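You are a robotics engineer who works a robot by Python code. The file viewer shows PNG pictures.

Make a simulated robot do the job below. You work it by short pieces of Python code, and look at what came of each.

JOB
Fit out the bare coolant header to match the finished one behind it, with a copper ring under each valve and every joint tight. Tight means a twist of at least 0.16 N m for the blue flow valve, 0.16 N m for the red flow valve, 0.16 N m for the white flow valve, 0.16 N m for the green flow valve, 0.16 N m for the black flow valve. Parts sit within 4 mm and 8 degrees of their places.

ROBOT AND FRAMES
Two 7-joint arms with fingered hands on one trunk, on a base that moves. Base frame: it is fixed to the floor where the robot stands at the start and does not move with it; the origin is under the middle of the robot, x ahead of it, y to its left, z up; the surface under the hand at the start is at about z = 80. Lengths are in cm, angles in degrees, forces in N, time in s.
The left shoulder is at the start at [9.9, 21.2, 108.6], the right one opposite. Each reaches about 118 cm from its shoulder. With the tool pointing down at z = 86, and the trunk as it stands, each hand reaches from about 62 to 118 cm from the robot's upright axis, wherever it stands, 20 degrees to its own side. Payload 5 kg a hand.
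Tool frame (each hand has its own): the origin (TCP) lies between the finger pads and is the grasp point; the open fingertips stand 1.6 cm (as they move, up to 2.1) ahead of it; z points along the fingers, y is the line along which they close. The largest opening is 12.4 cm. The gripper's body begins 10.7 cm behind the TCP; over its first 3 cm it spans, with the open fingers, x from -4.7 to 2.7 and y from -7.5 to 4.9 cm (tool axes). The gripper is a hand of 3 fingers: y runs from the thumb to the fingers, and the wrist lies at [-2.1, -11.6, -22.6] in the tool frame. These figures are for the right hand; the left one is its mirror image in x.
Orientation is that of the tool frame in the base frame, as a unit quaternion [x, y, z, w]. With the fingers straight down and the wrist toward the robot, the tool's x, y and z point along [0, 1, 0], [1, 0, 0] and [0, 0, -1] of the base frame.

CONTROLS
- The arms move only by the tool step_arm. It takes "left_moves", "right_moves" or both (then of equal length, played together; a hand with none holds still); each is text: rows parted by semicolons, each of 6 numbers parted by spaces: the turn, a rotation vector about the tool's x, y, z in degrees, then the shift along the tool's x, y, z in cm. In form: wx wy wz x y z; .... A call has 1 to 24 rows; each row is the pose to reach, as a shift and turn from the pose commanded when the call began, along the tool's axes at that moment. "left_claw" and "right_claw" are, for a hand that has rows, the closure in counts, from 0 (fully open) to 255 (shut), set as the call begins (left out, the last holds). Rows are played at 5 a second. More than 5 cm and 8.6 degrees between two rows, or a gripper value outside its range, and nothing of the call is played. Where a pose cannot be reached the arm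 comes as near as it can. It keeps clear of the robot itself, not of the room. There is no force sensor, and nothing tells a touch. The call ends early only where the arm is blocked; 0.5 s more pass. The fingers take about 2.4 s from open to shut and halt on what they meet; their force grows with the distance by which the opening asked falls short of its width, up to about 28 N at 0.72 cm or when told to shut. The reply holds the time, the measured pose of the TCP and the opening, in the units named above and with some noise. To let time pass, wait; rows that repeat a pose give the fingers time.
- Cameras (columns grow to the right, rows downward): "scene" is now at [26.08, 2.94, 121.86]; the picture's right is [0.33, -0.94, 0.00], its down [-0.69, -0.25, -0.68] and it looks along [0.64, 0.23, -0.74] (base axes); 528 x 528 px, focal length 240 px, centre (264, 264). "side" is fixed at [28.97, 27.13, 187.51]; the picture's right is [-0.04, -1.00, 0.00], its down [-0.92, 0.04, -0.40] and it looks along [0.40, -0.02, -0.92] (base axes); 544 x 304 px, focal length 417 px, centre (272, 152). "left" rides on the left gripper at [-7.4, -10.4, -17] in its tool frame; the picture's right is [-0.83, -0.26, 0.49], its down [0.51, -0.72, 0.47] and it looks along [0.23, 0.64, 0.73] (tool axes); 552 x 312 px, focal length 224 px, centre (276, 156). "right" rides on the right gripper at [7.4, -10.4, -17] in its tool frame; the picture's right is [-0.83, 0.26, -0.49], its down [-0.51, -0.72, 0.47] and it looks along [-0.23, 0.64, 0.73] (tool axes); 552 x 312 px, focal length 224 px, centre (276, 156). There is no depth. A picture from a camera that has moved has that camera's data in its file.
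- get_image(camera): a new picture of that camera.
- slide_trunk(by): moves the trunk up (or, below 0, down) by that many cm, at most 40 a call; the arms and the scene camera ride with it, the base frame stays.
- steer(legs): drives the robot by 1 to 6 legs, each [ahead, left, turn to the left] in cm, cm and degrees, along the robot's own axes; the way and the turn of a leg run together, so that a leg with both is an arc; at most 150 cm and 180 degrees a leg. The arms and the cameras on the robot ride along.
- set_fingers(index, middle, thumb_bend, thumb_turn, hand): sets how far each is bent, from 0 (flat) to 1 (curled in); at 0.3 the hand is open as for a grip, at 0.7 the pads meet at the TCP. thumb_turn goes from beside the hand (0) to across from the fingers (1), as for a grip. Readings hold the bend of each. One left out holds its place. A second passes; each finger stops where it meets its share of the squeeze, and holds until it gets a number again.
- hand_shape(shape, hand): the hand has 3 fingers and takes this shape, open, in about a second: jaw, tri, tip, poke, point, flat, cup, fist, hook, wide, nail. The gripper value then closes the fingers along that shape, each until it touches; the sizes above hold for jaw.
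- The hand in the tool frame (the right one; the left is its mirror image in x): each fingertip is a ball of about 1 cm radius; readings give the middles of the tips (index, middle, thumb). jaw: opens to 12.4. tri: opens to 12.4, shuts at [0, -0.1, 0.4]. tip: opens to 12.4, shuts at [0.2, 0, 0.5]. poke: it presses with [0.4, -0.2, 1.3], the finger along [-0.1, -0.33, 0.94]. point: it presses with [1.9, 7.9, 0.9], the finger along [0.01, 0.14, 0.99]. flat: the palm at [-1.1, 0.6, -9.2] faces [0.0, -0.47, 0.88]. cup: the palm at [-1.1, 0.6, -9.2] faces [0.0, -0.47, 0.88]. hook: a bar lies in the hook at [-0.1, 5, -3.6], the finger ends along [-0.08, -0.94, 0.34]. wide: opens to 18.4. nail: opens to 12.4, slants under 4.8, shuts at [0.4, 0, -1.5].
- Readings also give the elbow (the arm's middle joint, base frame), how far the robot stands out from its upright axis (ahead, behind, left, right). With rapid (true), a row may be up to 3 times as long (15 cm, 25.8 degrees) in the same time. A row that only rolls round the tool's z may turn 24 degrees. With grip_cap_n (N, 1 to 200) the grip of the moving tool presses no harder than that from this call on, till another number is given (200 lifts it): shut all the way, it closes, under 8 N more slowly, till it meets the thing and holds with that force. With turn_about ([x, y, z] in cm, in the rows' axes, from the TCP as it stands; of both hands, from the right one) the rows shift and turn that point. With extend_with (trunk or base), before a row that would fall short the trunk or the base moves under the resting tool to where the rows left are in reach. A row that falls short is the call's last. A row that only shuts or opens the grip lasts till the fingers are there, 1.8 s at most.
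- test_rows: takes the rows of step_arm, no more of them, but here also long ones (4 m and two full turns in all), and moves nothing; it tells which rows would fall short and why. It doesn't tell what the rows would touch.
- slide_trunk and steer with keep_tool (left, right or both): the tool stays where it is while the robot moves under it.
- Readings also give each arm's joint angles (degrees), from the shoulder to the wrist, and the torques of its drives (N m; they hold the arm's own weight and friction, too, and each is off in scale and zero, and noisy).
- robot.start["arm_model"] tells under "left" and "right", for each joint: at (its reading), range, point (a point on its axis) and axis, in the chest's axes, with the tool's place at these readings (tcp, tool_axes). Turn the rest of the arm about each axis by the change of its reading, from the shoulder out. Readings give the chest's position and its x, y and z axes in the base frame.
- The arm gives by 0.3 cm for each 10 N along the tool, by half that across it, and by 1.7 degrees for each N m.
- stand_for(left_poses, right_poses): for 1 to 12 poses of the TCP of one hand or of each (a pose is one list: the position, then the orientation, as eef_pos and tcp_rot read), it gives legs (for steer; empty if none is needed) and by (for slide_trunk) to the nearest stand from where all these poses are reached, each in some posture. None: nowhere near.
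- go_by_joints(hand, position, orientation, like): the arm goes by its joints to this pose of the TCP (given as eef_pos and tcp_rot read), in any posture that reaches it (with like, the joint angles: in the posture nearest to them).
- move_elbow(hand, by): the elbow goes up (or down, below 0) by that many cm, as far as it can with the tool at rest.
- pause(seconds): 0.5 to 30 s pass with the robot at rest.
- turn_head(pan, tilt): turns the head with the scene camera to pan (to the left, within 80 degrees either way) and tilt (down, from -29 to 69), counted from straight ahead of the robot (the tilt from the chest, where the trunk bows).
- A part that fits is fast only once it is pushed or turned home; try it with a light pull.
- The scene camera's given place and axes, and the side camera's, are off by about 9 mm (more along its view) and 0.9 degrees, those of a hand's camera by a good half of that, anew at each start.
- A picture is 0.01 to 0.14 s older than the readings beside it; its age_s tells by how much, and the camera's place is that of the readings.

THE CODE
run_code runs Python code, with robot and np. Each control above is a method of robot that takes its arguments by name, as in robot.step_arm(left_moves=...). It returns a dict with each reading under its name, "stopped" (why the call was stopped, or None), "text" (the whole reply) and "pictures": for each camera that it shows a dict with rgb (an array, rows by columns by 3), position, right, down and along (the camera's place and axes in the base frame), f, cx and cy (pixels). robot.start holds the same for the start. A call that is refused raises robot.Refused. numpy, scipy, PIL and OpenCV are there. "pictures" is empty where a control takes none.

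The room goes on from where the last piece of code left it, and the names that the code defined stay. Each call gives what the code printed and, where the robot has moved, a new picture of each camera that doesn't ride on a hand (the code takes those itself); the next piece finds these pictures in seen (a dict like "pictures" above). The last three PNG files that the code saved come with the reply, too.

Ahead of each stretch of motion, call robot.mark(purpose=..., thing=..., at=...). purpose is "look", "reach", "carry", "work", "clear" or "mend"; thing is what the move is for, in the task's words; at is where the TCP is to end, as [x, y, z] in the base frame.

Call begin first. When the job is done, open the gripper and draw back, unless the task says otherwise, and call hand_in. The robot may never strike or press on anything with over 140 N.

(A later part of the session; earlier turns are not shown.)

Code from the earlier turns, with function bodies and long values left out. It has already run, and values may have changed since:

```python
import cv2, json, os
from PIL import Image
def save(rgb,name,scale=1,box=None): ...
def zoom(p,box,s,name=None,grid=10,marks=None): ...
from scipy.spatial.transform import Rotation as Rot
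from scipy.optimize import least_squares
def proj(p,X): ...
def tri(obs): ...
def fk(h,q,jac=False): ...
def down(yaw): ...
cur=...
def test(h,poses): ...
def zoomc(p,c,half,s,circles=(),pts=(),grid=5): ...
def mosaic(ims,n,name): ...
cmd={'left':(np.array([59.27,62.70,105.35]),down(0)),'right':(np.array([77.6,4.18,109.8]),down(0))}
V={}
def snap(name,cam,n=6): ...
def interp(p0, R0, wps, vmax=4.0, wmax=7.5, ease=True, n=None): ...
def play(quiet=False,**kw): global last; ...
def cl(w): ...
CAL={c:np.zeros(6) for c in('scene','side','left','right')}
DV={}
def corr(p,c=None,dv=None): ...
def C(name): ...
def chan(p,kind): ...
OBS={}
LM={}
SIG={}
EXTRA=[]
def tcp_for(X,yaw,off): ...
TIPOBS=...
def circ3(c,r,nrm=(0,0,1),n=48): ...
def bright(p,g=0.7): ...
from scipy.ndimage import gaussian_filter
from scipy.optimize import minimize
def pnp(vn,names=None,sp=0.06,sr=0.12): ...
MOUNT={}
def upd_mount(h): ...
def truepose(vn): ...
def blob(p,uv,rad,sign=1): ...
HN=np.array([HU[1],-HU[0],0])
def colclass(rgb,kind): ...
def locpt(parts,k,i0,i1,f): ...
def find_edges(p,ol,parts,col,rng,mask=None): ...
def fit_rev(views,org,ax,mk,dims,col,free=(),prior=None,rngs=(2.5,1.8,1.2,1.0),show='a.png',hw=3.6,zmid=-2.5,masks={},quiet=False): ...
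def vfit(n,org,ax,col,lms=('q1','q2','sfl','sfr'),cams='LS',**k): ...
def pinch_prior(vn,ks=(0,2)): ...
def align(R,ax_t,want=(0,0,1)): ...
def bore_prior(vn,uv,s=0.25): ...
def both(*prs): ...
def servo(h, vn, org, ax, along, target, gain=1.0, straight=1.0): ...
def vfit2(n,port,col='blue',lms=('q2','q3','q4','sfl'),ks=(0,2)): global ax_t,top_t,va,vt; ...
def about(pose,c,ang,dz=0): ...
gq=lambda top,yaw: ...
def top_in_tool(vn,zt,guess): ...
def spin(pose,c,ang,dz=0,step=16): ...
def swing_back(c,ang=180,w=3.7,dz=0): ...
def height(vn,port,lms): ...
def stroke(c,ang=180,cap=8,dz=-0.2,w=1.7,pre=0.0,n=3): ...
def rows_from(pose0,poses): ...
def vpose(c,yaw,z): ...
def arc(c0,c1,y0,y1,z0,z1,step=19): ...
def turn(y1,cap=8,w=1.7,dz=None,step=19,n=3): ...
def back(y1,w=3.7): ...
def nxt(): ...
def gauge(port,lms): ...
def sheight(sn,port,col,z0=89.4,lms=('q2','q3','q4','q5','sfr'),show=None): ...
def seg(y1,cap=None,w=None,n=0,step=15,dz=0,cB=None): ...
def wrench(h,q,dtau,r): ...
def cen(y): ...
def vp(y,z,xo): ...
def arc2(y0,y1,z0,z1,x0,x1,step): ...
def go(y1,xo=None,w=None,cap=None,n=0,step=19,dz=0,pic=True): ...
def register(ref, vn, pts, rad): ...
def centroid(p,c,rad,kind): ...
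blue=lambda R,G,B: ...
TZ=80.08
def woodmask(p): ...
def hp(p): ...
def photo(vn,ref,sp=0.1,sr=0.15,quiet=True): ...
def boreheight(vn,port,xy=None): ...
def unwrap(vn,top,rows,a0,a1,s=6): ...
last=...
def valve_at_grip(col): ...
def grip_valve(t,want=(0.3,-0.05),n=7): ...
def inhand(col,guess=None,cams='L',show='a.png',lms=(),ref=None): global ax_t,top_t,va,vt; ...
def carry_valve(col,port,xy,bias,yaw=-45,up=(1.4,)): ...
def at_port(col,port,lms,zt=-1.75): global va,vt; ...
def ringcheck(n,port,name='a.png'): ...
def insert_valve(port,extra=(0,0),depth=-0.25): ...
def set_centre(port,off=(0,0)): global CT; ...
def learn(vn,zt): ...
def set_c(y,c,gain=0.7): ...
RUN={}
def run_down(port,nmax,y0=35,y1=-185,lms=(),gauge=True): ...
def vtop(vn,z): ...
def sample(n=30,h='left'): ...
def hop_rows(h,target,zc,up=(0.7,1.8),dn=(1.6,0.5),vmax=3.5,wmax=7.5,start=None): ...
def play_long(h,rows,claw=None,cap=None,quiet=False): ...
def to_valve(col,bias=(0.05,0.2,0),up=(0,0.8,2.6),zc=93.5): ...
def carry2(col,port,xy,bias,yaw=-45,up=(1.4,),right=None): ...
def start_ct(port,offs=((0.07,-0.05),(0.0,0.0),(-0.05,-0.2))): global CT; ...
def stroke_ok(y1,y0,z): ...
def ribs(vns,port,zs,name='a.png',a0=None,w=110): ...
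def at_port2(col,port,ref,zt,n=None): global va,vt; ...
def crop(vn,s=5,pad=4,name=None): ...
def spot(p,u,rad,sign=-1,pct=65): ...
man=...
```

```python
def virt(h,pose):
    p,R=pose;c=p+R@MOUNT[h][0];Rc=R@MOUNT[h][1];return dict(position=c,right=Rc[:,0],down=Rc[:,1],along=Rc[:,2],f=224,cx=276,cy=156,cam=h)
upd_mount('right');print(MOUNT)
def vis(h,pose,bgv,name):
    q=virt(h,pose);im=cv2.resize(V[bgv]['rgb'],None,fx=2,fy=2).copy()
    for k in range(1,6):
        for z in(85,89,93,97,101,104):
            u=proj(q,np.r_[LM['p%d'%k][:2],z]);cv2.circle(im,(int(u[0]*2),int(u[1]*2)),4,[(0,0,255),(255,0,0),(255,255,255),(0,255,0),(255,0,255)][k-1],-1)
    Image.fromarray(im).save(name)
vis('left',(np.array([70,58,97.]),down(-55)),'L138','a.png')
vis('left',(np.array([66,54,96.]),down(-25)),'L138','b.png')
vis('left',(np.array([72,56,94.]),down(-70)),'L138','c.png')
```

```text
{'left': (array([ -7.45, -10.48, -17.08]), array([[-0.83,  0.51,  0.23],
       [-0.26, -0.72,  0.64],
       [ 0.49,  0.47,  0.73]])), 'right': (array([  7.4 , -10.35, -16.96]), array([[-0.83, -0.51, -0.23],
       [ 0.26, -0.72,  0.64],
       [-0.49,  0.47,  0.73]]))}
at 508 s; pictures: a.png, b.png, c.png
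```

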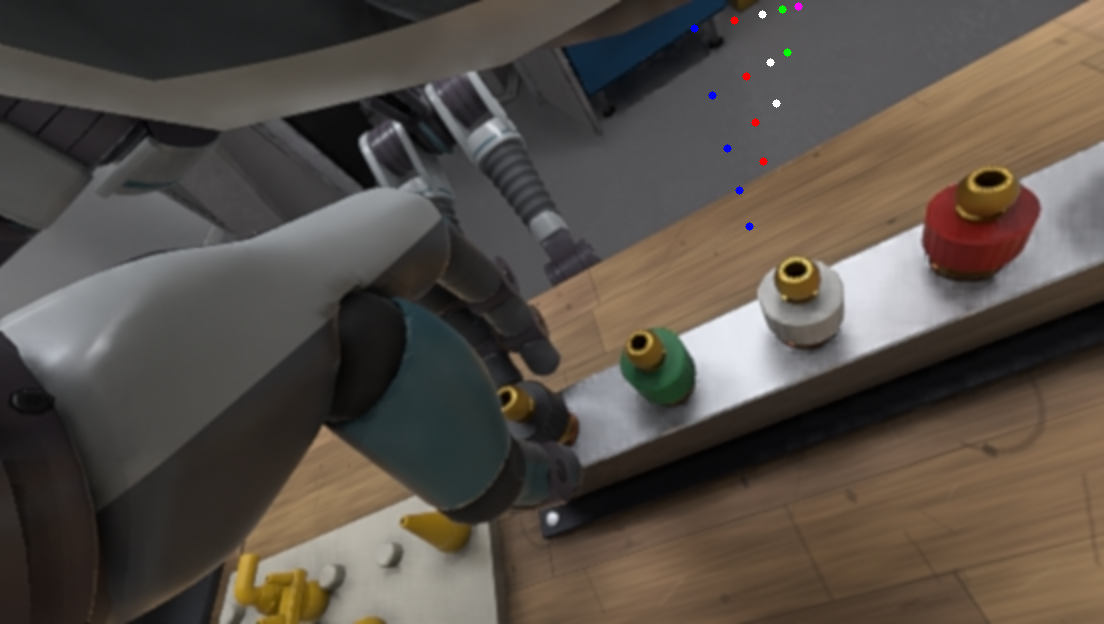

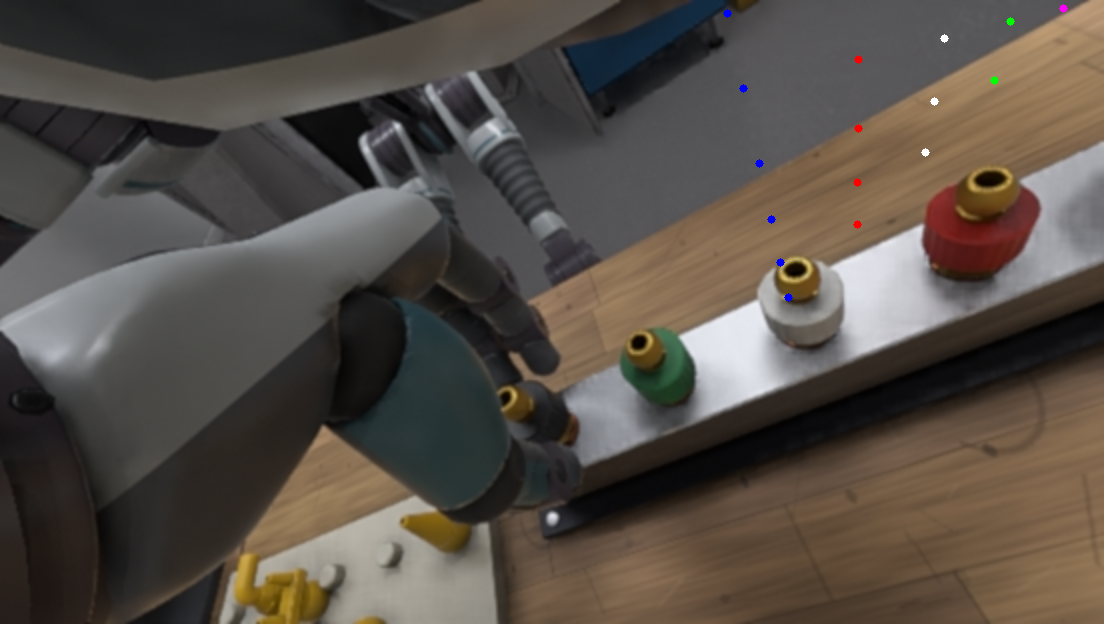

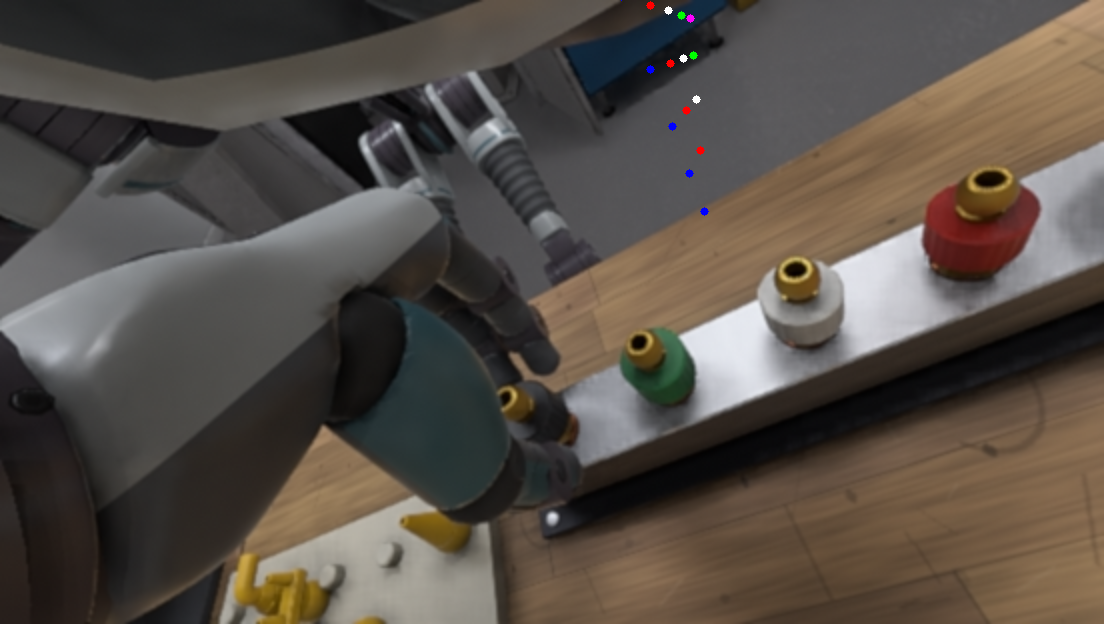

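```python
pts=np.array([np.r_[LM['p%d'%k][:2],z] for k in range(1,6) for z in(84.5,[101,98,104,99,102][k-1])])
def mkR(a): return down(a[0])@Rot.from_euler('x',a[1],degrees=True).as_matrix()@Rot.from_euler('y',a[2],degrees=True).as_matrix()
handp=np.array([[0,3,1],[0,-3,1],[0,5,-6],[0,-6,-6],[2,-5,-13],[2.1,-11.6,-22.6],[-7.4,-10.4,-17]])
keep=np.array([[58,50.6,104],[54,47,107],[54,47,113],[64,42,92],[64,42,100],[60,42,110],[53,42,115],[68,40,95]])
def cost(x):
    R=mkR(x[3:]);q=virt('left',(x[:3],R));u=proj(q,pts);H=x[:3]+handp@R.T
    pen=np.clip(320-u[:,0],0,None).sum()+np.clip(u[:,0]-520,0,None).sum()+np.clip(15-u[:,1],0,None).sum()+np.clip(u[:,1]-295,0,None).sum()
    d=np.linalg.norm(H[:,None]-keep[None],axis=2).min()
    off=abs((q['position']-LM['p1'])@HN)
    return pen*0.3+np.clip(16-d,0,None)*5+np.clip(90-H[:,2].min(),0,None)*5+np.linalg.norm(q['position']-[63,27,94])+np.clip(13-off,0,None)*3+0.002*((x[3]+40)**2+x[4]**2+x[5]**2)
so=minimize(cost,[70,58,95,-40,-25,0],method='Nelder-Mead',options=dict(maxiter=6000,xatol=0.05,fatol=0.01,initial_simplex=np.array([70,58,95,-40,-25,0])+np.vstack([np.zeros(6),np.diag([5,5,5,15,15,15])])))
x=so.x;print(x,so.fun);LP=(x[:3],mkR(x[3:]));print(virt('left',LP)['position'],LP[1],x[:3]+handp@LP[1].T)
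vis('left',LP,'L138','a.png')
```

```text
[ 71.22  58.8   99.01 -35.99 -33.03 -10.2 ] 45.340742448231545
[ 53.59  66.29 108.49] [[ 0.66  0.68  0.33]
 [ 0.74 -0.49 -0.46]
 [-0.15  0.55 -0.83]] [[ 73.59  56.87  99.82]
 [ 69.52  59.82  96.54]
 [ 72.64  59.09 106.68]
 [ 65.17  64.51 100.68]
 [ 64.86  68.71 106.71]
 [ 57.28  76.44 111.02]
 [ 53.7   66.25 108.46]]
at 508 s; pictures: a.png
```

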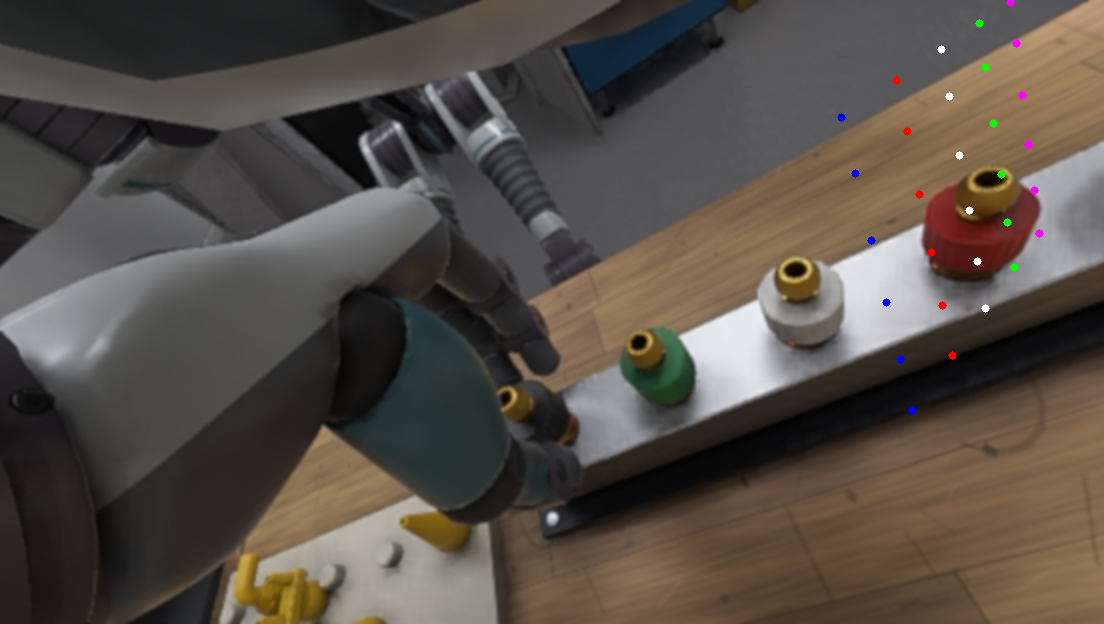

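```python
lrows=hop_rows('left',LP,96,up=(0,0.8,2.6,5),dn=(0.0,),vmax=3.6,wmax=8.4)
g5=tcp_for(np.r_[LM['p5'][:2],93.3],15,[-0.7,-0.05,0])
nr=15;rr=interp(*cmd['right'],[(np.array([61.5,2,100.]),down(10)),g5],n=nr)
rrows=[cmd['right']]*(len(lrows)-nr)+rr;print(len(lrows))
cur['left']=cmd['left'];print(test('left',lrows[-24:]))
cur['right']=cmd['right'];print(test('right',rr))
for port in('p5','p1'):
    ps=[tcp_for(np.r_[LM[port][:2],93.3],15,[-0.7,0,0])]+[tcp_for(np.r_[LM[port][:2],87.],y,[-0.7,0,0]) for y in (15,35,0,-30,-45,-60)]
    print(port,test('right',rr+ps))
print([np.round(p,1).tolist() for p,R in lrows])
```

```text
24
every row is in reach
left fingertips at the last pose, as now bent (base frame): [[72.1, 56.9, 99.7], [73.6, 58.8, 99.3], [69.6, 59.7, 97.4]]
every row is in reach
right fingertips at the last pose, as now bent (base frame): [[68.6, 17.4, 92.9], [69.3, 15.0, 92.8], [55.0, 12.8, 93.1]]
p5 right hand would fall short: row 21, 22 (row 21: the arm would meet the other arm; short by 0.1 cm and 12.0 degrees; the last pose is in reach with the trunk moved by 5.0 cm; with extend_with the robot looks for a place from which the rows are in reach)
right fingertips at the last pose, as now bent (base frame): [[67.0, 8.6, 86.6], [64.9, 7.3, 86.5], [59.1, 20.6, 86.8]]
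p1 right hand would fall short: row 16, 17, 18, 19, 20, 21, 22 (row 16: the arm would meet the other arm; short by 25.2 cm and 0.0 degrees; no clear posture reaches the last pose from here; it does with the base 7.1 cm ahead and 7.1 to the left and the trunk moved by 30.0; with extend_with the robot looks for a place from which the rows are in reach)
right fingertips at the last pose, as now bent (base frame): [[69.2, 34.2, 86.6], [67.1, 32.9, 86.5], [61.3, 46.1, 86.8]]
[[62.1, 13.8, 87.1], [62.1, 13.8, 87.9], [62.1, 13.8, 89.7], [62.1, 13.8, 92.1], [62.2, 14.0, 93.8], [62.5, 15.5, 95.9], [63.0, 18.1, 96.3], [63.5, 20.7, 96.6], [64.1, 23.4, 96.8], [64.6, 26.0, 97.0], [65.1, 28.6, 97.2], [65.7, 31.2, 97.4], [66.2, 33.9, 97.6], [66.7, 36.5, 97.8], [67.3, 39.1, 98.0], [67.8, 41.8, 98.2], [68.3, 44.4, 98.4], [68.8, 47.0, 98.7], [69.4, 49.6, 98.9], [69.9, 52.3, 99.1], [70.4, 54.9, 99.3], [71.0, 57.5, 99.4], [71.2, 58.8, 99.0], [71.2, 58.8, 99.0]]
at 508 s; pictures: scene, side
```

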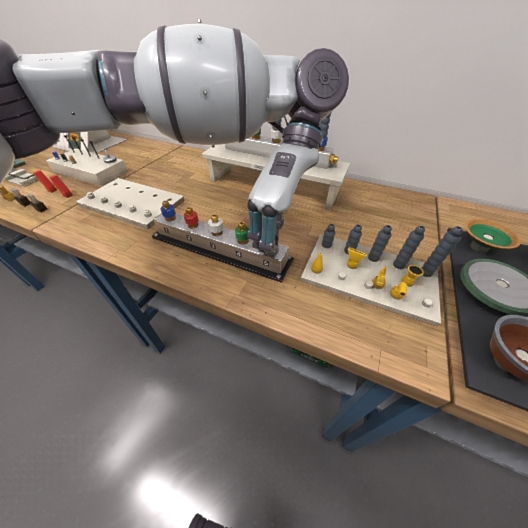

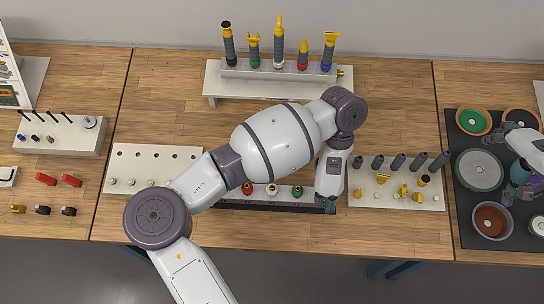

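```python
robot.mark(purpose='reach',thing='black flow valve',at=list(np.r_[g5[0][:2],87.0]))
r=play(left=lrows,right=rrows,left_claw=cl(4.1),right_claw=cl(4.3),grip_cap_n=20)
n=nxt();print(n);snap('R%d'%n,'right',12);snap('L%d'%n,'left',12);snap('S%d'%n,'scene',12)
save(V['R%d'%n]['rgb'],'a.png',2);save(V['L%d'%n]['rgb'],'b.png',2)
```

```text
t 515.1 left pos [71.11 58.43 98.86] yaw -35.7 err [-0.11 -0.37 -0.15] [-0.28 -0.01  0.12] w 4.17 bend [0.57, 0.57, 0.56, 1.0] stop None
    tips [[-0.9, 2.98, 0.43], [1.48, 2.97, 0.54], [-0.01, -3.15, 0.35]] q [135.9, 90.5, -92.5, 85.9, 150.8, -54.5, -58.4] tau [30.33, -5.99, 12.24, -0.88, 2.18, 1.18, 0.04]
t 515.1 right pos [62.24 14.74 93.28] yaw 14.6 err [ 0.28  0.13 -0.02] [-0.18  0.14 -0.37] w 4.24 bend [0.56, 0.56, 0.57, 1.0] stop None
    tips [[0.82, 3.06, 0.5], [-1.47, 3.04, 0.47], [0.05, -3.14, 0.46]] q [128.3, 19.0, -77.7, 119.8, 59.8, -96.6, 81.0] tau [33.95, 0.47, 17.64, 1.17, -0.86, 0.37, 0.2]
151
at 515 s; pictures: scene, side, a.png, b.png
```

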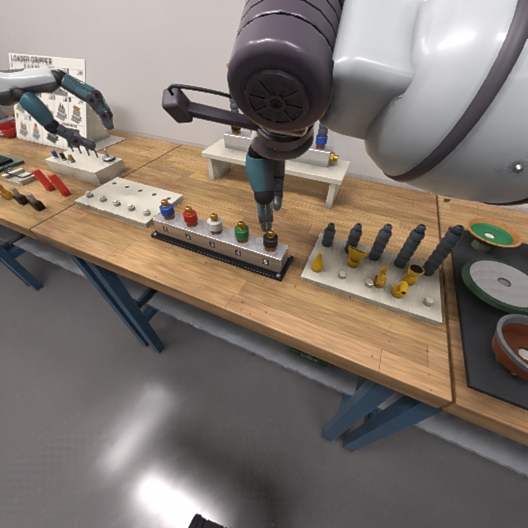

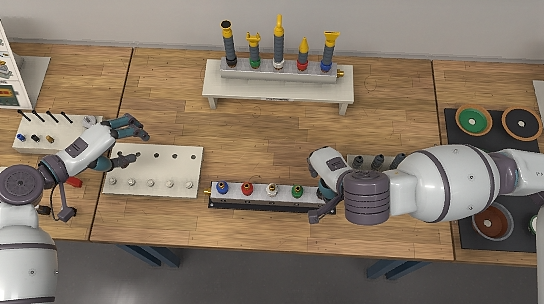

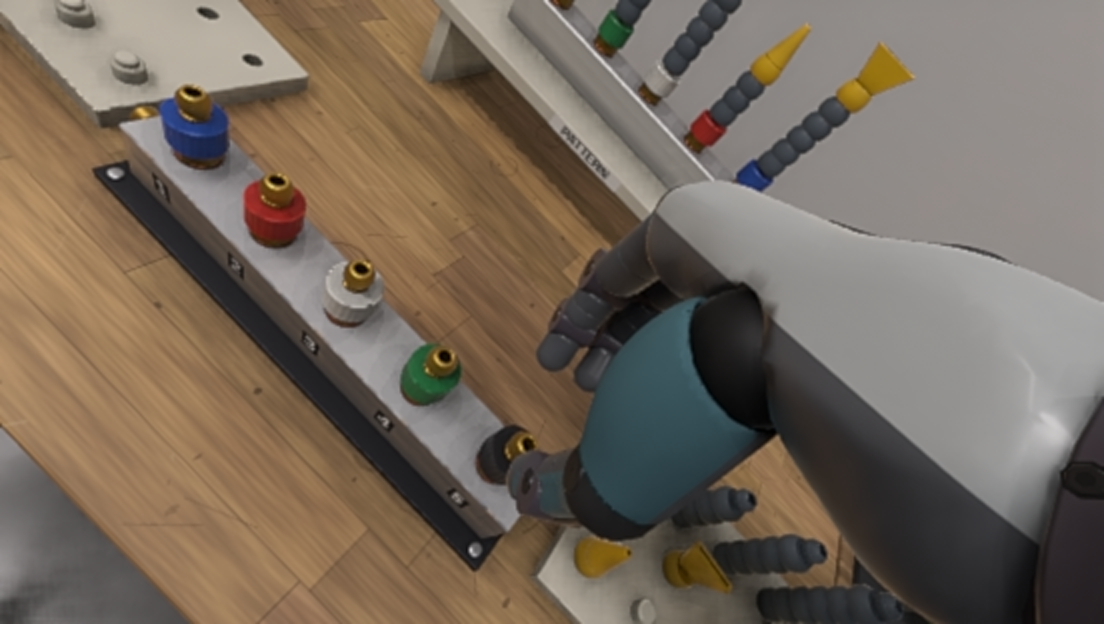

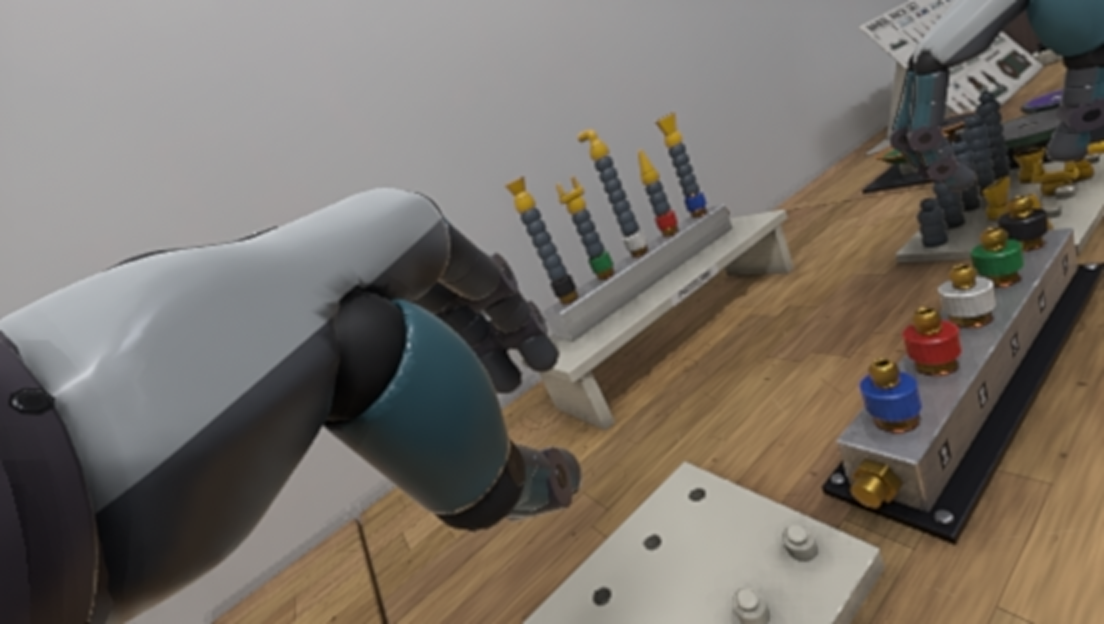

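```python
p=V['R151']
for k,u in zip(range(1,6),[(95.5,46.5),(137.5,90),(180.5,133.5),(221.5,177.5),(263,221.5)]):
    OBS[('R151','b%d'%k)]=spot(p,u,3.3);SIG[('R151','b%d'%k)]=0.2;print(k,OBS[('R151','b%d'%k)]);LM['b%d'%k]=np.r_[LM['p%d'%k][:2],89.1]
OBS[('R151','sfl')]=blob(p,np.array([57.5,86.3]),3.8);OBS[('R151','sfr')]=blob(p,np.array([237,274.5]),3.8)
OBS[('R151','h3')]=spot(p,(375,250.5),2.2);OBS[('R151','h4')]=spot(p,(410,274.5),2.2)
def ba2(views,freelm,cams=('right',),sp=0.07,sr=0.12,zonly=(),verbose=True,extra=None):
    keys=[k for k in OBS if k[0] in views and (k[1] in LM or k[1] in freelm)]
    for l in freelm:
        if l not in LM: LM[l]=tri([(C(k[0]),OBS[k]) for k in keys if k[1]==l])[0]
    x0=np.r_[np.concatenate([CAL[c] for c in cams]+[np.zeros(0)]),np.concatenate([DV.get(v,np.zeros(6)) for v in views]),np.concatenate([LM[l] for l in freelm]+[np.zeros(0)])];nc=6*len(cams);nv=6*len(views)
    def un(x): return {**CAL,**{c:x[6*i:6*i+6] for i,c in enumerate(cams)}},{v:x[nc+6*i:nc+6*i+6] for i,v in enumerate(views)},{**LM,**{l:x[nc+nv+3*i:nc+nv+3*i+3] for i,l in enumerate(freelm)}}
    def f(x,det=False):
        cal,dv,lm=un(x);res=[];d={};cs={v:corr(V[v],cal[V[v]['cam']],dv[v]) for v in views}
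        for k in keys:
            e=proj(cs[k[0]],lm[k[1]])-OBS[k];d[k]=e;z=e/SIG.get(k,0.15 if k[1][0]=='p' else 0.3);res.append(z/np.sqrt(np.sqrt(1+(z@z)/6)))
        for c in cams: res.append(cal[c]/(0.55*np.array([0.6,0.6,0.9,0.6,0.6,0.6])))
        for v in views: res.append(dv[v]/np.array([sp]*3+[sr]*3)*(3 if v in('S0','D0') else 1))
        for l in zonly: res.append((lm[l][:2]-LM['p'+l[1]][:2])/0.03);res.append([(lm[l][2]-np.mean([lm[m][2] for m in zonly]))/0.06])
        if extra: res.append(np.atleast_1d(extra(cal,dv,lm)))
        return d if det else np.concatenate(res)
    so=least_squares(f,x0);cal,dv,lm=un(so.x);CAL.update(cal);DV.update(dv);LM.update(lm);sd=np.sqrt(np.diag(np.linalg.inv(so.jac.T@so.jac)));sc,_,sl=un(sd)
    if verbose:
        print('cost',round(2*so.cost,1),'dof',len(so.fun)-len(x0))
        for c in cams: print(c,CAL[c],'+-',sc[c])
        for l in freelm: print(l,LM[l],'+-',sl[l])
        print({v:np.round(DV[v],2).tolist() for v in views});print('big:',{k:np.round(e,2).tolist() for k,e in f(so.x,True).items() if np.abs(e).max()>0.5})
p=V['L151'];OBS[('L151','sfl')]=blob(p,np.array([472,258]),3.8);SIG[('L151','sfl')]=0.4
for k,u in zip(range(1,5),[(441.3,182.2),(461.8,155),(480.5,133.5),(496,115)]): print('L',k,spot(p,u,2.0),proj(C('L151'),LM['b%d'%k]))
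TL=['h3','h4','h5','h6','h7','cone','funnel','g1','g2','g3','twa','twb','knot','cfl','cfr'];BL=['b%d'%k for k in range(1,6)]
ba2(['R151','R2','L135','S0'],TL+BL,zonly=BL,extra=lambda cal,dv,lm:np.r_[(lm['knot'][2]-TZ)/0.04,(dv['L135']-DV135)/np.array([0.04]*3+[0.06]*3)] if globals().setdefault('DV135',DV['L135'].copy()) is not None else 0)
p=C('R151');mosaic([zoomc(bright(p),proj(p,LM[l]),14,10,[],[OBS[('R151',l)],proj(p,LM[l])]) for l in BL+['sfl','sfr','h3']],4,'a.png')
```

```text
1 [95.76 45.62]
2 [137.85  89.79]
3 [180.02 134.02]
4 [222.01 177.79]
5 [263.51 221.73]
L 1 [440.94 181.2 ] [440.4  181.83]
L 2 [462.78 155.22] [461.94 155.92]
L 3 [482.03 132.82] [480.07 134.06]
L 4 [498.9  113.06] [495.57 115.4 ]
cost 697.0 dof 92
right [ 0.16  0.11  0.24  0.33 -0.57 -0.02] +- [0.1  0.12 0.1  0.19 0.18 0.12]
h3 [71.    3.35 87.09] +- [0.08 0.05 0.08]
h4 [70.57 -1.83 88.57] +- [0.08 0.05 0.08]
h5 [70.21 -6.9  89.98] +- [0.07 0.04 0.06]
h6 [ 69.75 -12.07  91.46] +- [0.07 0.05 0.06]
h7 [ 69.37 -17.17  92.84] +- [0.13 0.07 0.14]
cone [62.84  4.09 85.92] +- [0.05 0.04 0.06]
funnel [ 65.5  -13.5   84.93] +- [0.06 0.05 0.07]
g1 [62.35 -1.07 82.15] +- [0.05 0.04 0.07]
g2 [61.91 -6.17 82.15] +- [0.05 0.04 0.07]
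g3 [ 61.06 -16.41  82.12] +- [0.05 0.06 0.08]
twa [64.03 -8.08 85.28] +- [0.07 0.05 0.08]
twb [61.69 -7.79 85.26] +- [0.06 0.06 0.09]
knot [58.74 -3.34 80.09] +- [0.04 0.04 0.04]
cfl [59.76  6.65 81.14] +- [0.06 0.05 0.1 ]
cfr [ 57.66 -18.5   81.32] +- [0.06 0.07 0.1 ]
b1 [64.31 39.49 88.89] +- [0.02 0.03 0.07]
b2 [63.77 33.09 88.85] +- [0.02 0.02 0.08]
b3 [63.22 26.68 88.84] +- [0.02 0.02 0.09]
b4 [62.66 20.31 88.89] +- [0.03 0.02 0.09]
b5 [62.11 13.97 88.84] +- [0.03 0.03 0.09]
{'R151': [0.03, 0.04, -0.03, 0.14, 0.0, 0.04], 'R2': [-0.04, -0.04, 0.03, -0.06, 0.04, 0.02], 'L135': [-0.03, -0.0, 0.06, -0.01, 0.01, 0.02], 'S0': [0.0, 0.0, 0.0, -0.01, -0.01, 0.01]}
big: {('S0', 'r1'): [-0.08, -0.71], ('S0', 'r2'): [0.06, -0.75], ('S0', 'r4'): [-0.04, -0.67], ('S0', 'sfl'): [0.7, 0.56], ('L135', 'h3'): [0.39, -0.66], ('L135', 'h4'): [0.56, -0.88], ('R2', 'cfr'): [0.09, 0.57], ('S0', 'h6'): [0.58, -0.07], ('S0', 'g2'): [-0.26, -0.63], ('S0', 'cfl'): [-0.59, 0.42], ('R151', 'sfl'): [0.65, -0.82], ('R151', 'sfr'): [1.82, 1.56], ('R151', 'h3'): [-28.83, -22.55], ('R151', 'h4'): [-29.44, -22.97]}
at 515 s; pictures: a.png
```

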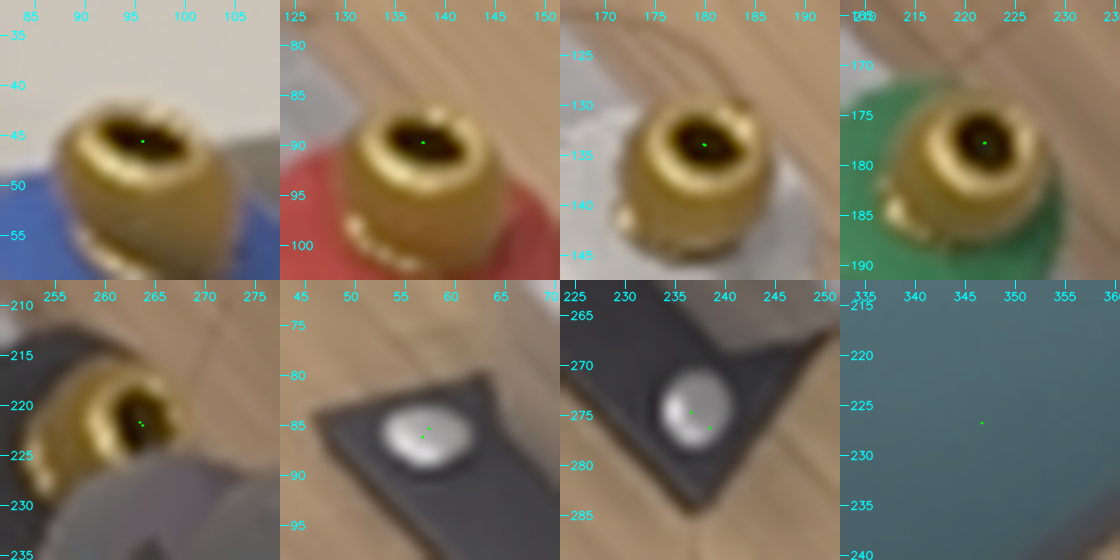

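```python
OBS[('R151','h5')]=OBS.pop(('R151','h4'));OBS[('R151','h4')]=OBS.pop(('R151','h3'))
OBS[('R151','sfr')]=np.array([237.15,274.3]);OBS[('R151','sfl')]=np.array([57.5,86.0]);SIG[('R151','b5')]=0.5
print(LM['sfl'],LM['sfr'])
ex=lambda cal,dv,lm:np.r_[(lm['knot'][2]-TZ)/0.04,(dv['L135']-DV135)/np.array([0.04]*3+[0.06]*3)]
ba2(['R151','R2','L135','S0'],TL+BL,zonly=BL,extra=ex)
photo('R151','L139',quiet=False);p=C('R151');print({l:np.round(proj(p,LM[l])-OBS[('R151',l)],2).tolist() for l in BL+['sfl','sfr','h4','h5']})
```

```text
[61.54 42.96 80.92] [58.73 11.02 80.98]
cost 37.7 dof 92
right [ 0.07 -0.22 -0.22 -0.12 -0.01 -0.19] +- [0.09 0.11 0.07 0.17 0.14 0.1 ]
h3 [71.2   3.4  86.93] +- [0.07 0.04 0.07]
h4 [70.77 -1.78 88.41] +- [0.06 0.04 0.06]
h5 [70.32 -6.91 89.92] +- [0.06 0.04 0.06]
h6 [ 69.86 -12.09  91.42] +- [0.06 0.05 0.06]
h7 [ 69.57 -17.24  92.74] +- [0.13 0.06 0.14]
cone [62.9   4.11 85.88] +- [0.05 0.04 0.06]
funnel [ 65.58 -13.57  84.84] +- [0.06 0.05 0.07]
g1 [62.41 -1.08 82.08] +- [0.05 0.04 0.07]
g2 [61.96 -6.2  82.08] +- [0.05 0.04 0.07]
g3 [ 61.11 -16.49  82.01] +- [0.05 0.06 0.08]
twa [64.09 -8.1  85.22] +- [0.06 0.05 0.09]
twb [61.73 -7.8  85.22] +- [0.06 0.06 0.09]
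knot [58.76 -3.35 80.07] +- [0.04 0.04 0.04]
cfl [59.82  6.65 81.05] +- [0.06 0.05 0.1 ]
cfr [ 57.68 -18.57  81.22] +- [0.06 0.07 0.1 ]
b1 [64.3  39.5  89.13] +- [0.02 0.03 0.05]
b2 [63.75 33.11 89.12] +- [0.02 0.02 0.06]
b3 [63.2 26.7 89.1] +- [0.02 0.02 0.06]
b4 [62.65 20.31 89.12] +- [0.03 0.02 0.07]
b5 [62.09 13.92 89.11] +- [0.03 0.03 0.07]
{'R151': [0.01, 0.02, 0.06, 0.03, 0.05, -0.01], 'R2': [-0.01, -0.01, -0.05, -0.06, -0.01, 0.02], 'L135': [-0.01, 0.03, 0.05, -0.02, 0.04, 0.05], 'S0': [0.0, 0.0, 0.0, -0.01, -0.01, 0.01]}
big: {('S0', 'r1'): [-0.08, -0.72], ('S0', 'r2'): [0.06, -0.75], ('S0', 'r4'): [-0.04, -0.67], ('S0', 'sfl'): [0.7, 0.56], ('S0', 'h6'): [0.6, -0.24], ('S0', 'g2'): [-0.24, -0.56], ('S0', 'cfl'): [-0.58, 0.45]}
R151 photo 6959 [ 0.02 -0.13  0.05  0.16 -0.06 -0.13] corr 0.78
{'b1': [-1.57, -0.41], 'b2': [-1.42, -0.5], 'b3': [-1.3, -0.63], 'b4': [-1.17, -0.69], 'b5': [-0.9, -0.86], 'sfl': [-1.78, -0.14], 'sfr': [-0.77, -0.32], 'h4': [-0.58, -0.92], 'h5': [-0.34, -0.89]}
at 515 s; pictures: none, as the robot has not moved
```

```python
ba2(['R151','R2','L135','S0'],TL+BL,zonly=BL,extra=ex,verbose=False);upd_mount('right')
pm,Rm=truepose('R151');bias=pm-cmd['right'][0];print(bias)
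XO=-0.7
def rp(port,yaw,z,xo,b): return (np.r_[LM[port][:2],z]-down(yaw)@[xo,-0.05,0]-b,down(yaw))
RB=np.r_[bias[:2]*0.8,0]
r=play(right=[rp('p5',15,z,XO,RB) for z in(92.2,90.3,88.5,87.4,87.06)])
def rlook(port,ref=None,lms=None):
    n=nxt();vn='R%d'%n;snap(vn,'right',10);p=C(vn);k=int(port[1])
    for j in range(1,6):
        if j>=k: continue
        u=proj(p,LM['b%d'%j])
        if 8<u[0]<544 and 8<u[1]<304: OBS[(vn,'b%d'%j)]=spot(p,u,0.45*224/np.linalg.norm(LM['b%d'%j]-p['position']));SIG[(vn,'b%d'%j)]=0.25
    pnp(vn,sp=0.08);pm,Rm=truepose(vn);t=Rm.T@(LM['b%d'%k]-pm)
    print(vn,[l[1] for l in OBS if l[0]==vn],'valve in tool',t,'true-cmd',pm-cmd['right'][0],'tips',last['right_fingertips'],'tau',last['right_joint torques']);return vn
vn=rlook('p5');p=C(vn);save(p['rgb'],'a.png',2)
Image.fromarray(zoomc(bright(p,0.55),proj(p,np.r_[LM['p5'][:2],87]),36,12,[],np.vstack([proj(p,circ3(np.r_[LM['p5'][:2],z],r_,n=36)) for z,r_ in[(88.98-1.46,1.44),(88.98-3.27,1.44),(89.11,0.3)]]))).save('b.png')
```

```text
[ 0.46 -0.   -0.09]
t 516.6 right pos [61.64 14.68 87.  ] yaw 14.6 err [ 0.05  0.07 -0.06] [ 0.    0.   -0.37] w 4.24 bend [0.56, 0.56, 0.57, 1.0] stop None
    tips [[0.82, 3.06, 0.5], [-1.47, 3.04, 0.47], [0.05, -3.14, 0.46]] q [123.6, 19.6, -81.9, 121.9, 53.5, -94.6, 83.3] tau [34.04, 1.26, 17.23, 2.62, -0.95, 0.29, 0.19]
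R152 ['b2', 'b3', 'b4'] valve in tool [-0.79  0.3  -2.08] true-cmd [ 0.01 -0.01 -0.03] tips [[0.82, 3.06, 0.5], [-1.47, 3.04, 0.47], [0.05, -3.14, 0.46]] tau [34.04, 1.26, 17.23, 2.62, -0.95, 0.29, 0.19]
at 517 s; pictures: scene, side, a.png, b.png
```

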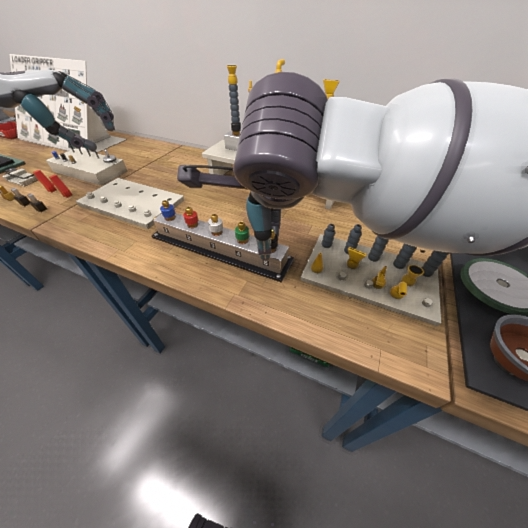

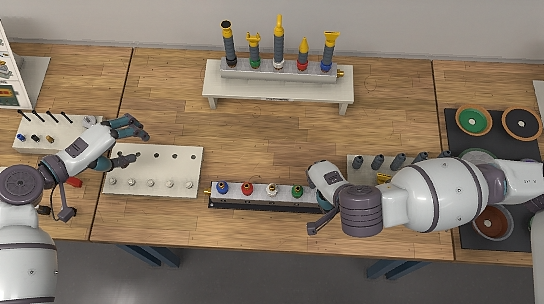

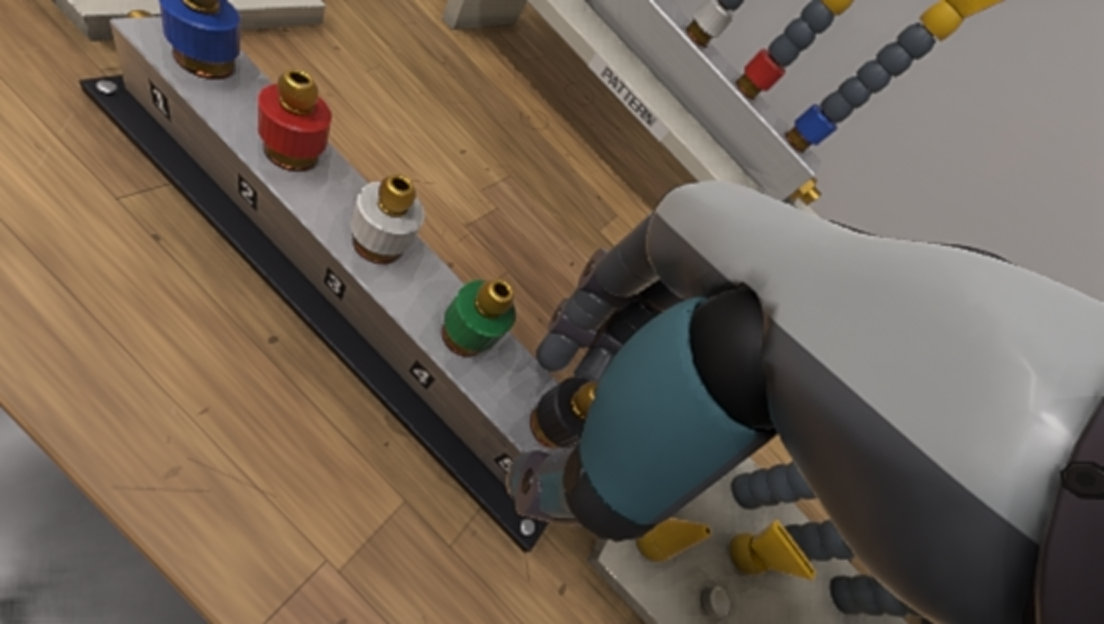

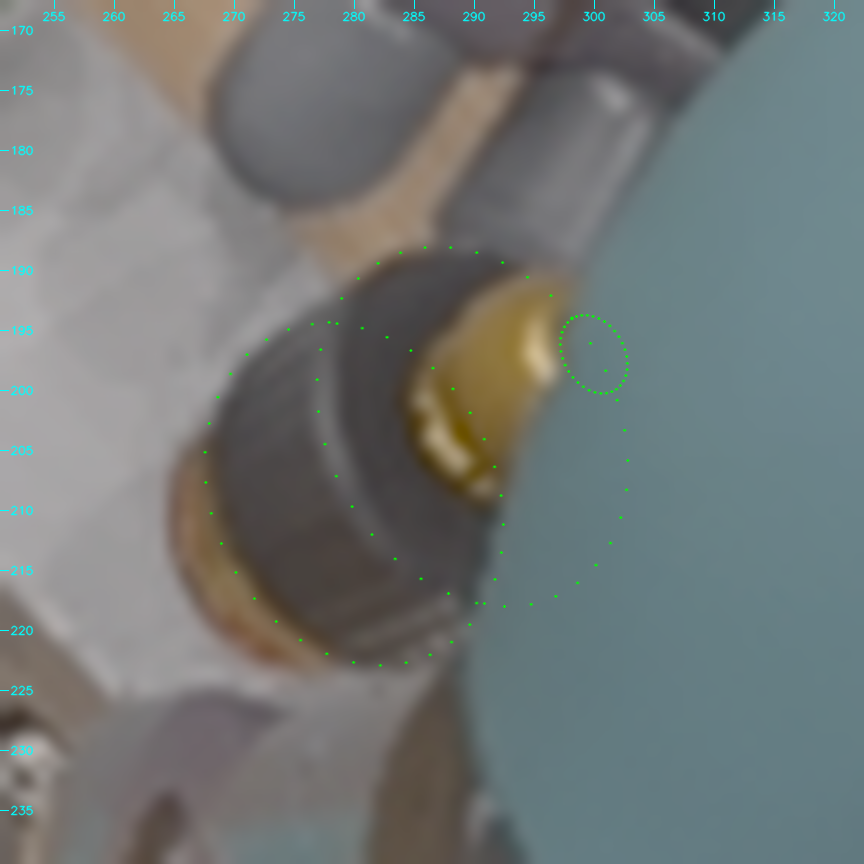

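```python
RB=np.zeros(3)
robot.mark(purpose='work',thing='black flow valve',at=list(rp('p5',-20,87.06,XO,RB)[0]))
r1=play(right=[rp('p5',15,87.06,XO,RB)]*2,right_claw=cl(1.2),grip_cap_n=20)
va_=rlook('p5')
r2=play(right=[rp('p5',y,87.06,XO,RB) for y in (12,7,1,-5,-11,-16,-20)])
vb_=rlook('p5')
def rshow(vns,port,name='a.png',g=0.55):
    ims=[]
    for vn in vns:
        p=C(vn);im=zoomc(bright(p,g),proj(p,np.r_[LM[port][:2],86.5]),30,8,[],[],grid=0);cv2.putText(im,vn,(5,20),0,0.7,(0,255,255),2);ims.append(im)
    mosaic(ims,min(3,len(ims)),name)
def rribs(vns,port,a0=100,a1=200,name='b.png'):
    ims=[]
    for vn in vns:
        t=np.r_[LM[port][:2],88.98];im=unwrap(vn,t,[(-1.5,1.44,-3.27,1.44,50),(-3.3,1.15,-4.3,1.15,50)],a0,a1,6)
        g=im.sum(2);g=(g-gaussian_filter(g,(0,40)))/(gaussian_filter(g,(0,40))+30)*200;g=np.clip(128+g*5,0,255).astype(np.uint8)
        o=np.ascontiguousarray(np.hstack([np.clip(255*(np.clip(im,0,255)/255)**0.55,0,255).astype(np.uint8),np.dstack([g]*3)]));cv2.putText(o,vn,(3,15),0,0.5,(0,255,255),1);ims.append(o)
    mosaic(ims,1,name)
rshow(['R152',va_,vb_],'p5');rribs(['R151','R152',va_,vb_],'p5',80,190)
```

```text
t 517.5 right pos [61.79 14.58 86.87] yaw 14.8 err [-0.17 -0.03 -0.19] [-0.16 -0.02 -0.21] w 2.41 bend [0.65, 0.62, 0.63, 1.0] stop None
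    tips [[0.86, 1.75, 0.38], [-1.57, 2.28, 0.48], [0.0, -2.09, 0.29]] q [123.5, 19.7, -81.9, 121.6, 53.5, -94.4, 82.9] tau [36.26, 0.0, 17.85, 1.26, -1.58, 0.3, 0.37]
R153 ['b2', 'b3', 'b4'] valve in tool [-0.66 -0.04 -2.11] true-cmd [-0.   -0.05 -0.07] tips [[0.86, 1.75, 0.38], [-1.57, 2.28, 0.48], [0.0, -2.09, 0.29]] tau [36.26, 0.0, 17.85, 1.26, -1.58, 0.3, 0.37]
t 519.4 right pos [62.2  14.75 86.9 ] yaw -20.2 err [-0.18  0.19 -0.16] [ 0.13 -0.19 -0.2 ] w 2.23 bend [0.69, 0.62, 0.63, 1.0] stop None
    tips [[0.86, 1.37, 0.28], [-1.5, 2.23, 0.42], [0.07, -2.0, 0.29]] q [136.2, 11.2, -93.3, 115.6, 65.6, -105.2, 121.1] tau [37.84, 5.68, 16.26, -0.74, -1.18, -1.45, 0.27]
R154 ['b3', 'b4'] valve in tool [-0.75 -0.02 -2.25] true-cmd [-0.    0.06 -0.2 ] tips [[0.86, 1.37, 0.28], [-1.5, 2.23, 0.42], [0.07, -2.0, 0.29]] tau [37.84, 5.68, 16.26, -0.74, -1.18, -1.45, 0.27]
at 519 s; pictures: scene, side, a.png, b.png
```

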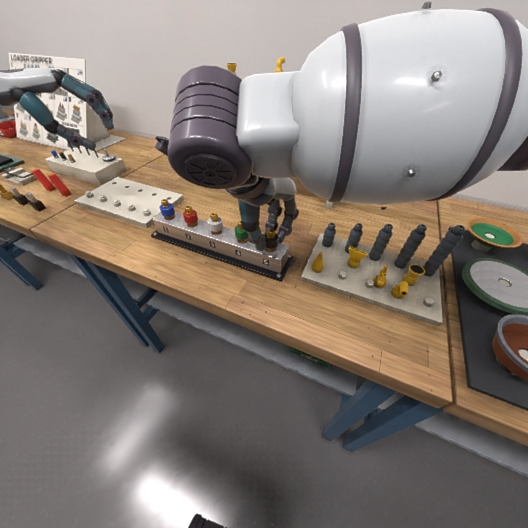

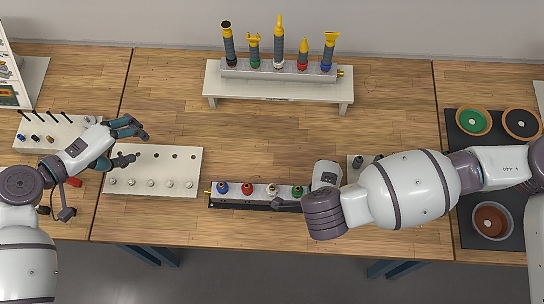

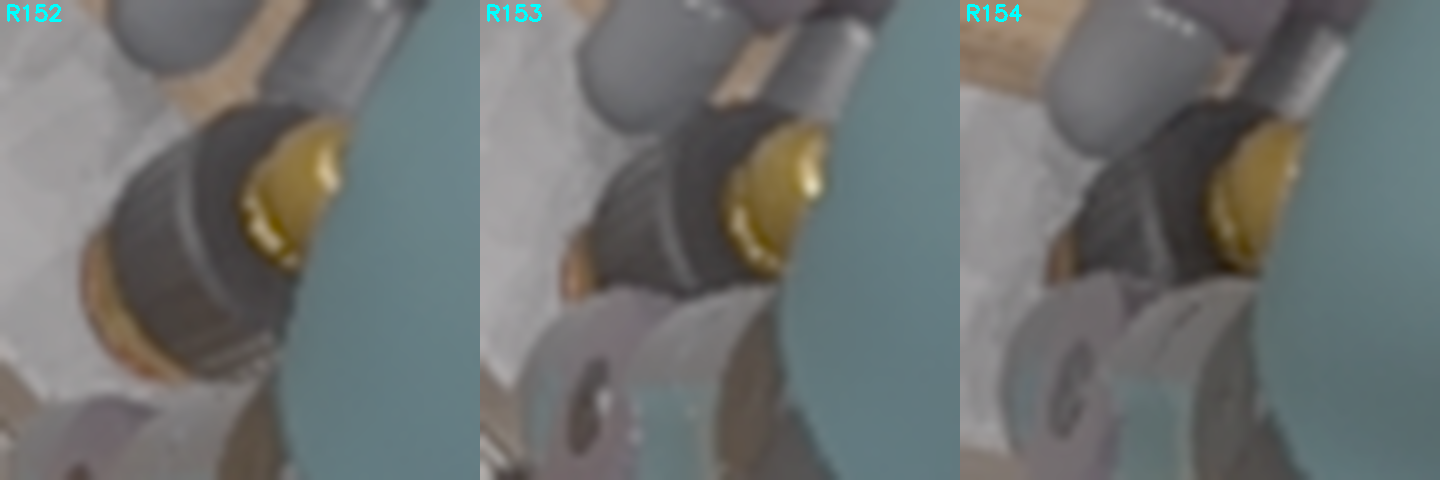

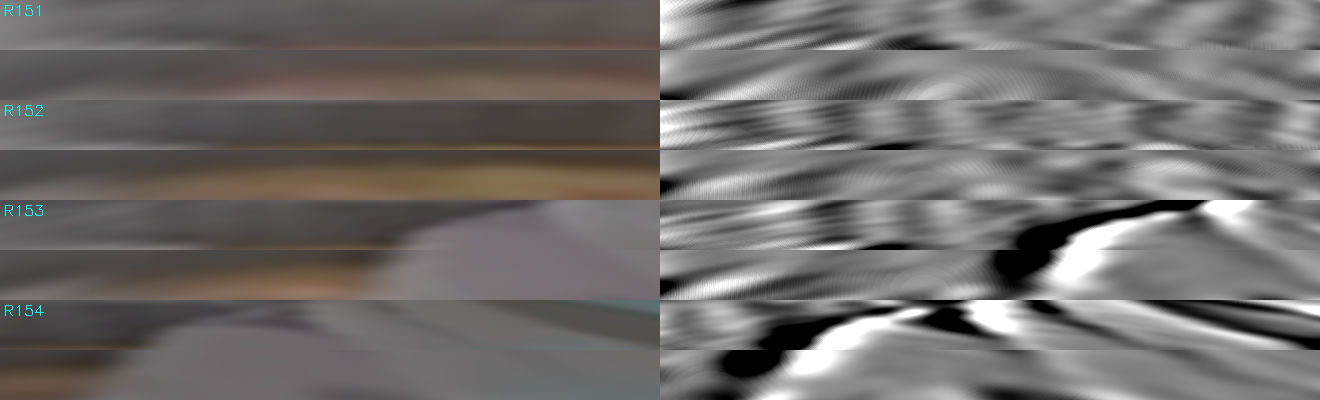

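```python
snap('L154','left',16);snap('S154','scene',12)
ims=[]
for vn in('L151','L154'):
    p=C(vn);ims.append(zoomc(bright(p,0.6),proj(p,np.r_[LM['p5'][:2],86.5]),18,16,[],[],grid=0))
mosaic(ims,2,'a.png');rribs(['R152','R153','R154'],'p5',50,160)
ra,rb,rc=[V[v]['r'] for v in('R152','R153','R154')]
q=np.array(rb['right_joint angles']);d=np.array(rb['right_joint torques'])-ra['right_joint torques'];print(d,wrench('right',q,d,rb))
for r_ in(rb,rc):
    p,R,J,_=fk('right',np.array(r_['right_joint angles']),True);print(np.round(R.T@J[:3]/100,3));print(np.round(R.T@J[3:],2))
```

```text
[ 2.22 -1.26  0.62 -1.36 -0.63  0.01  0.18] (array([ 0.69,  2.36, -1.14,  0.01, -0.04,  0.15]), array([1.04, 1.22, 1.61, 0.14, 0.14, 0.14]))
[[-0.05 -0.6   0.12  0.17  0.03  0.25  0.04]
 [ 0.18  0.21  0.12 -0.43 -0.23  0.01  0.02]
 [-0.52  0.03 -0.51 -0.02  0.11 -0.03 -0.01]]
[[-0.97  0.02 -0.56 -0.13  0.99 -0.12  0.  ]
 [-0.25 -0.06  0.82 -0.02  0.05  0.79  0.6 ]
 [ 0.    1.    0.06 -0.99 -0.14 -0.6   0.8 ]]
[[ 0.07 -0.33  0.24 -0.14 -0.14  0.21  0.04]
 [ 0.18  0.5  -0.1  -0.4  -0.18 -0.13  0.02]
 [-0.52 -0.05 -0.45  0.06  0.11  0.04 -0.01]]
[[-0.94  0.05  0.15  0.01  0.83  0.52  0.  ]
 [ 0.34  0.14  0.98 -0.15 -0.56  0.68  0.6 ]
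 [-0.    0.99 -0.14 -0.99  0.09 -0.52  0.8 ]]
at 519 s; pictures: a.png, b.png
```

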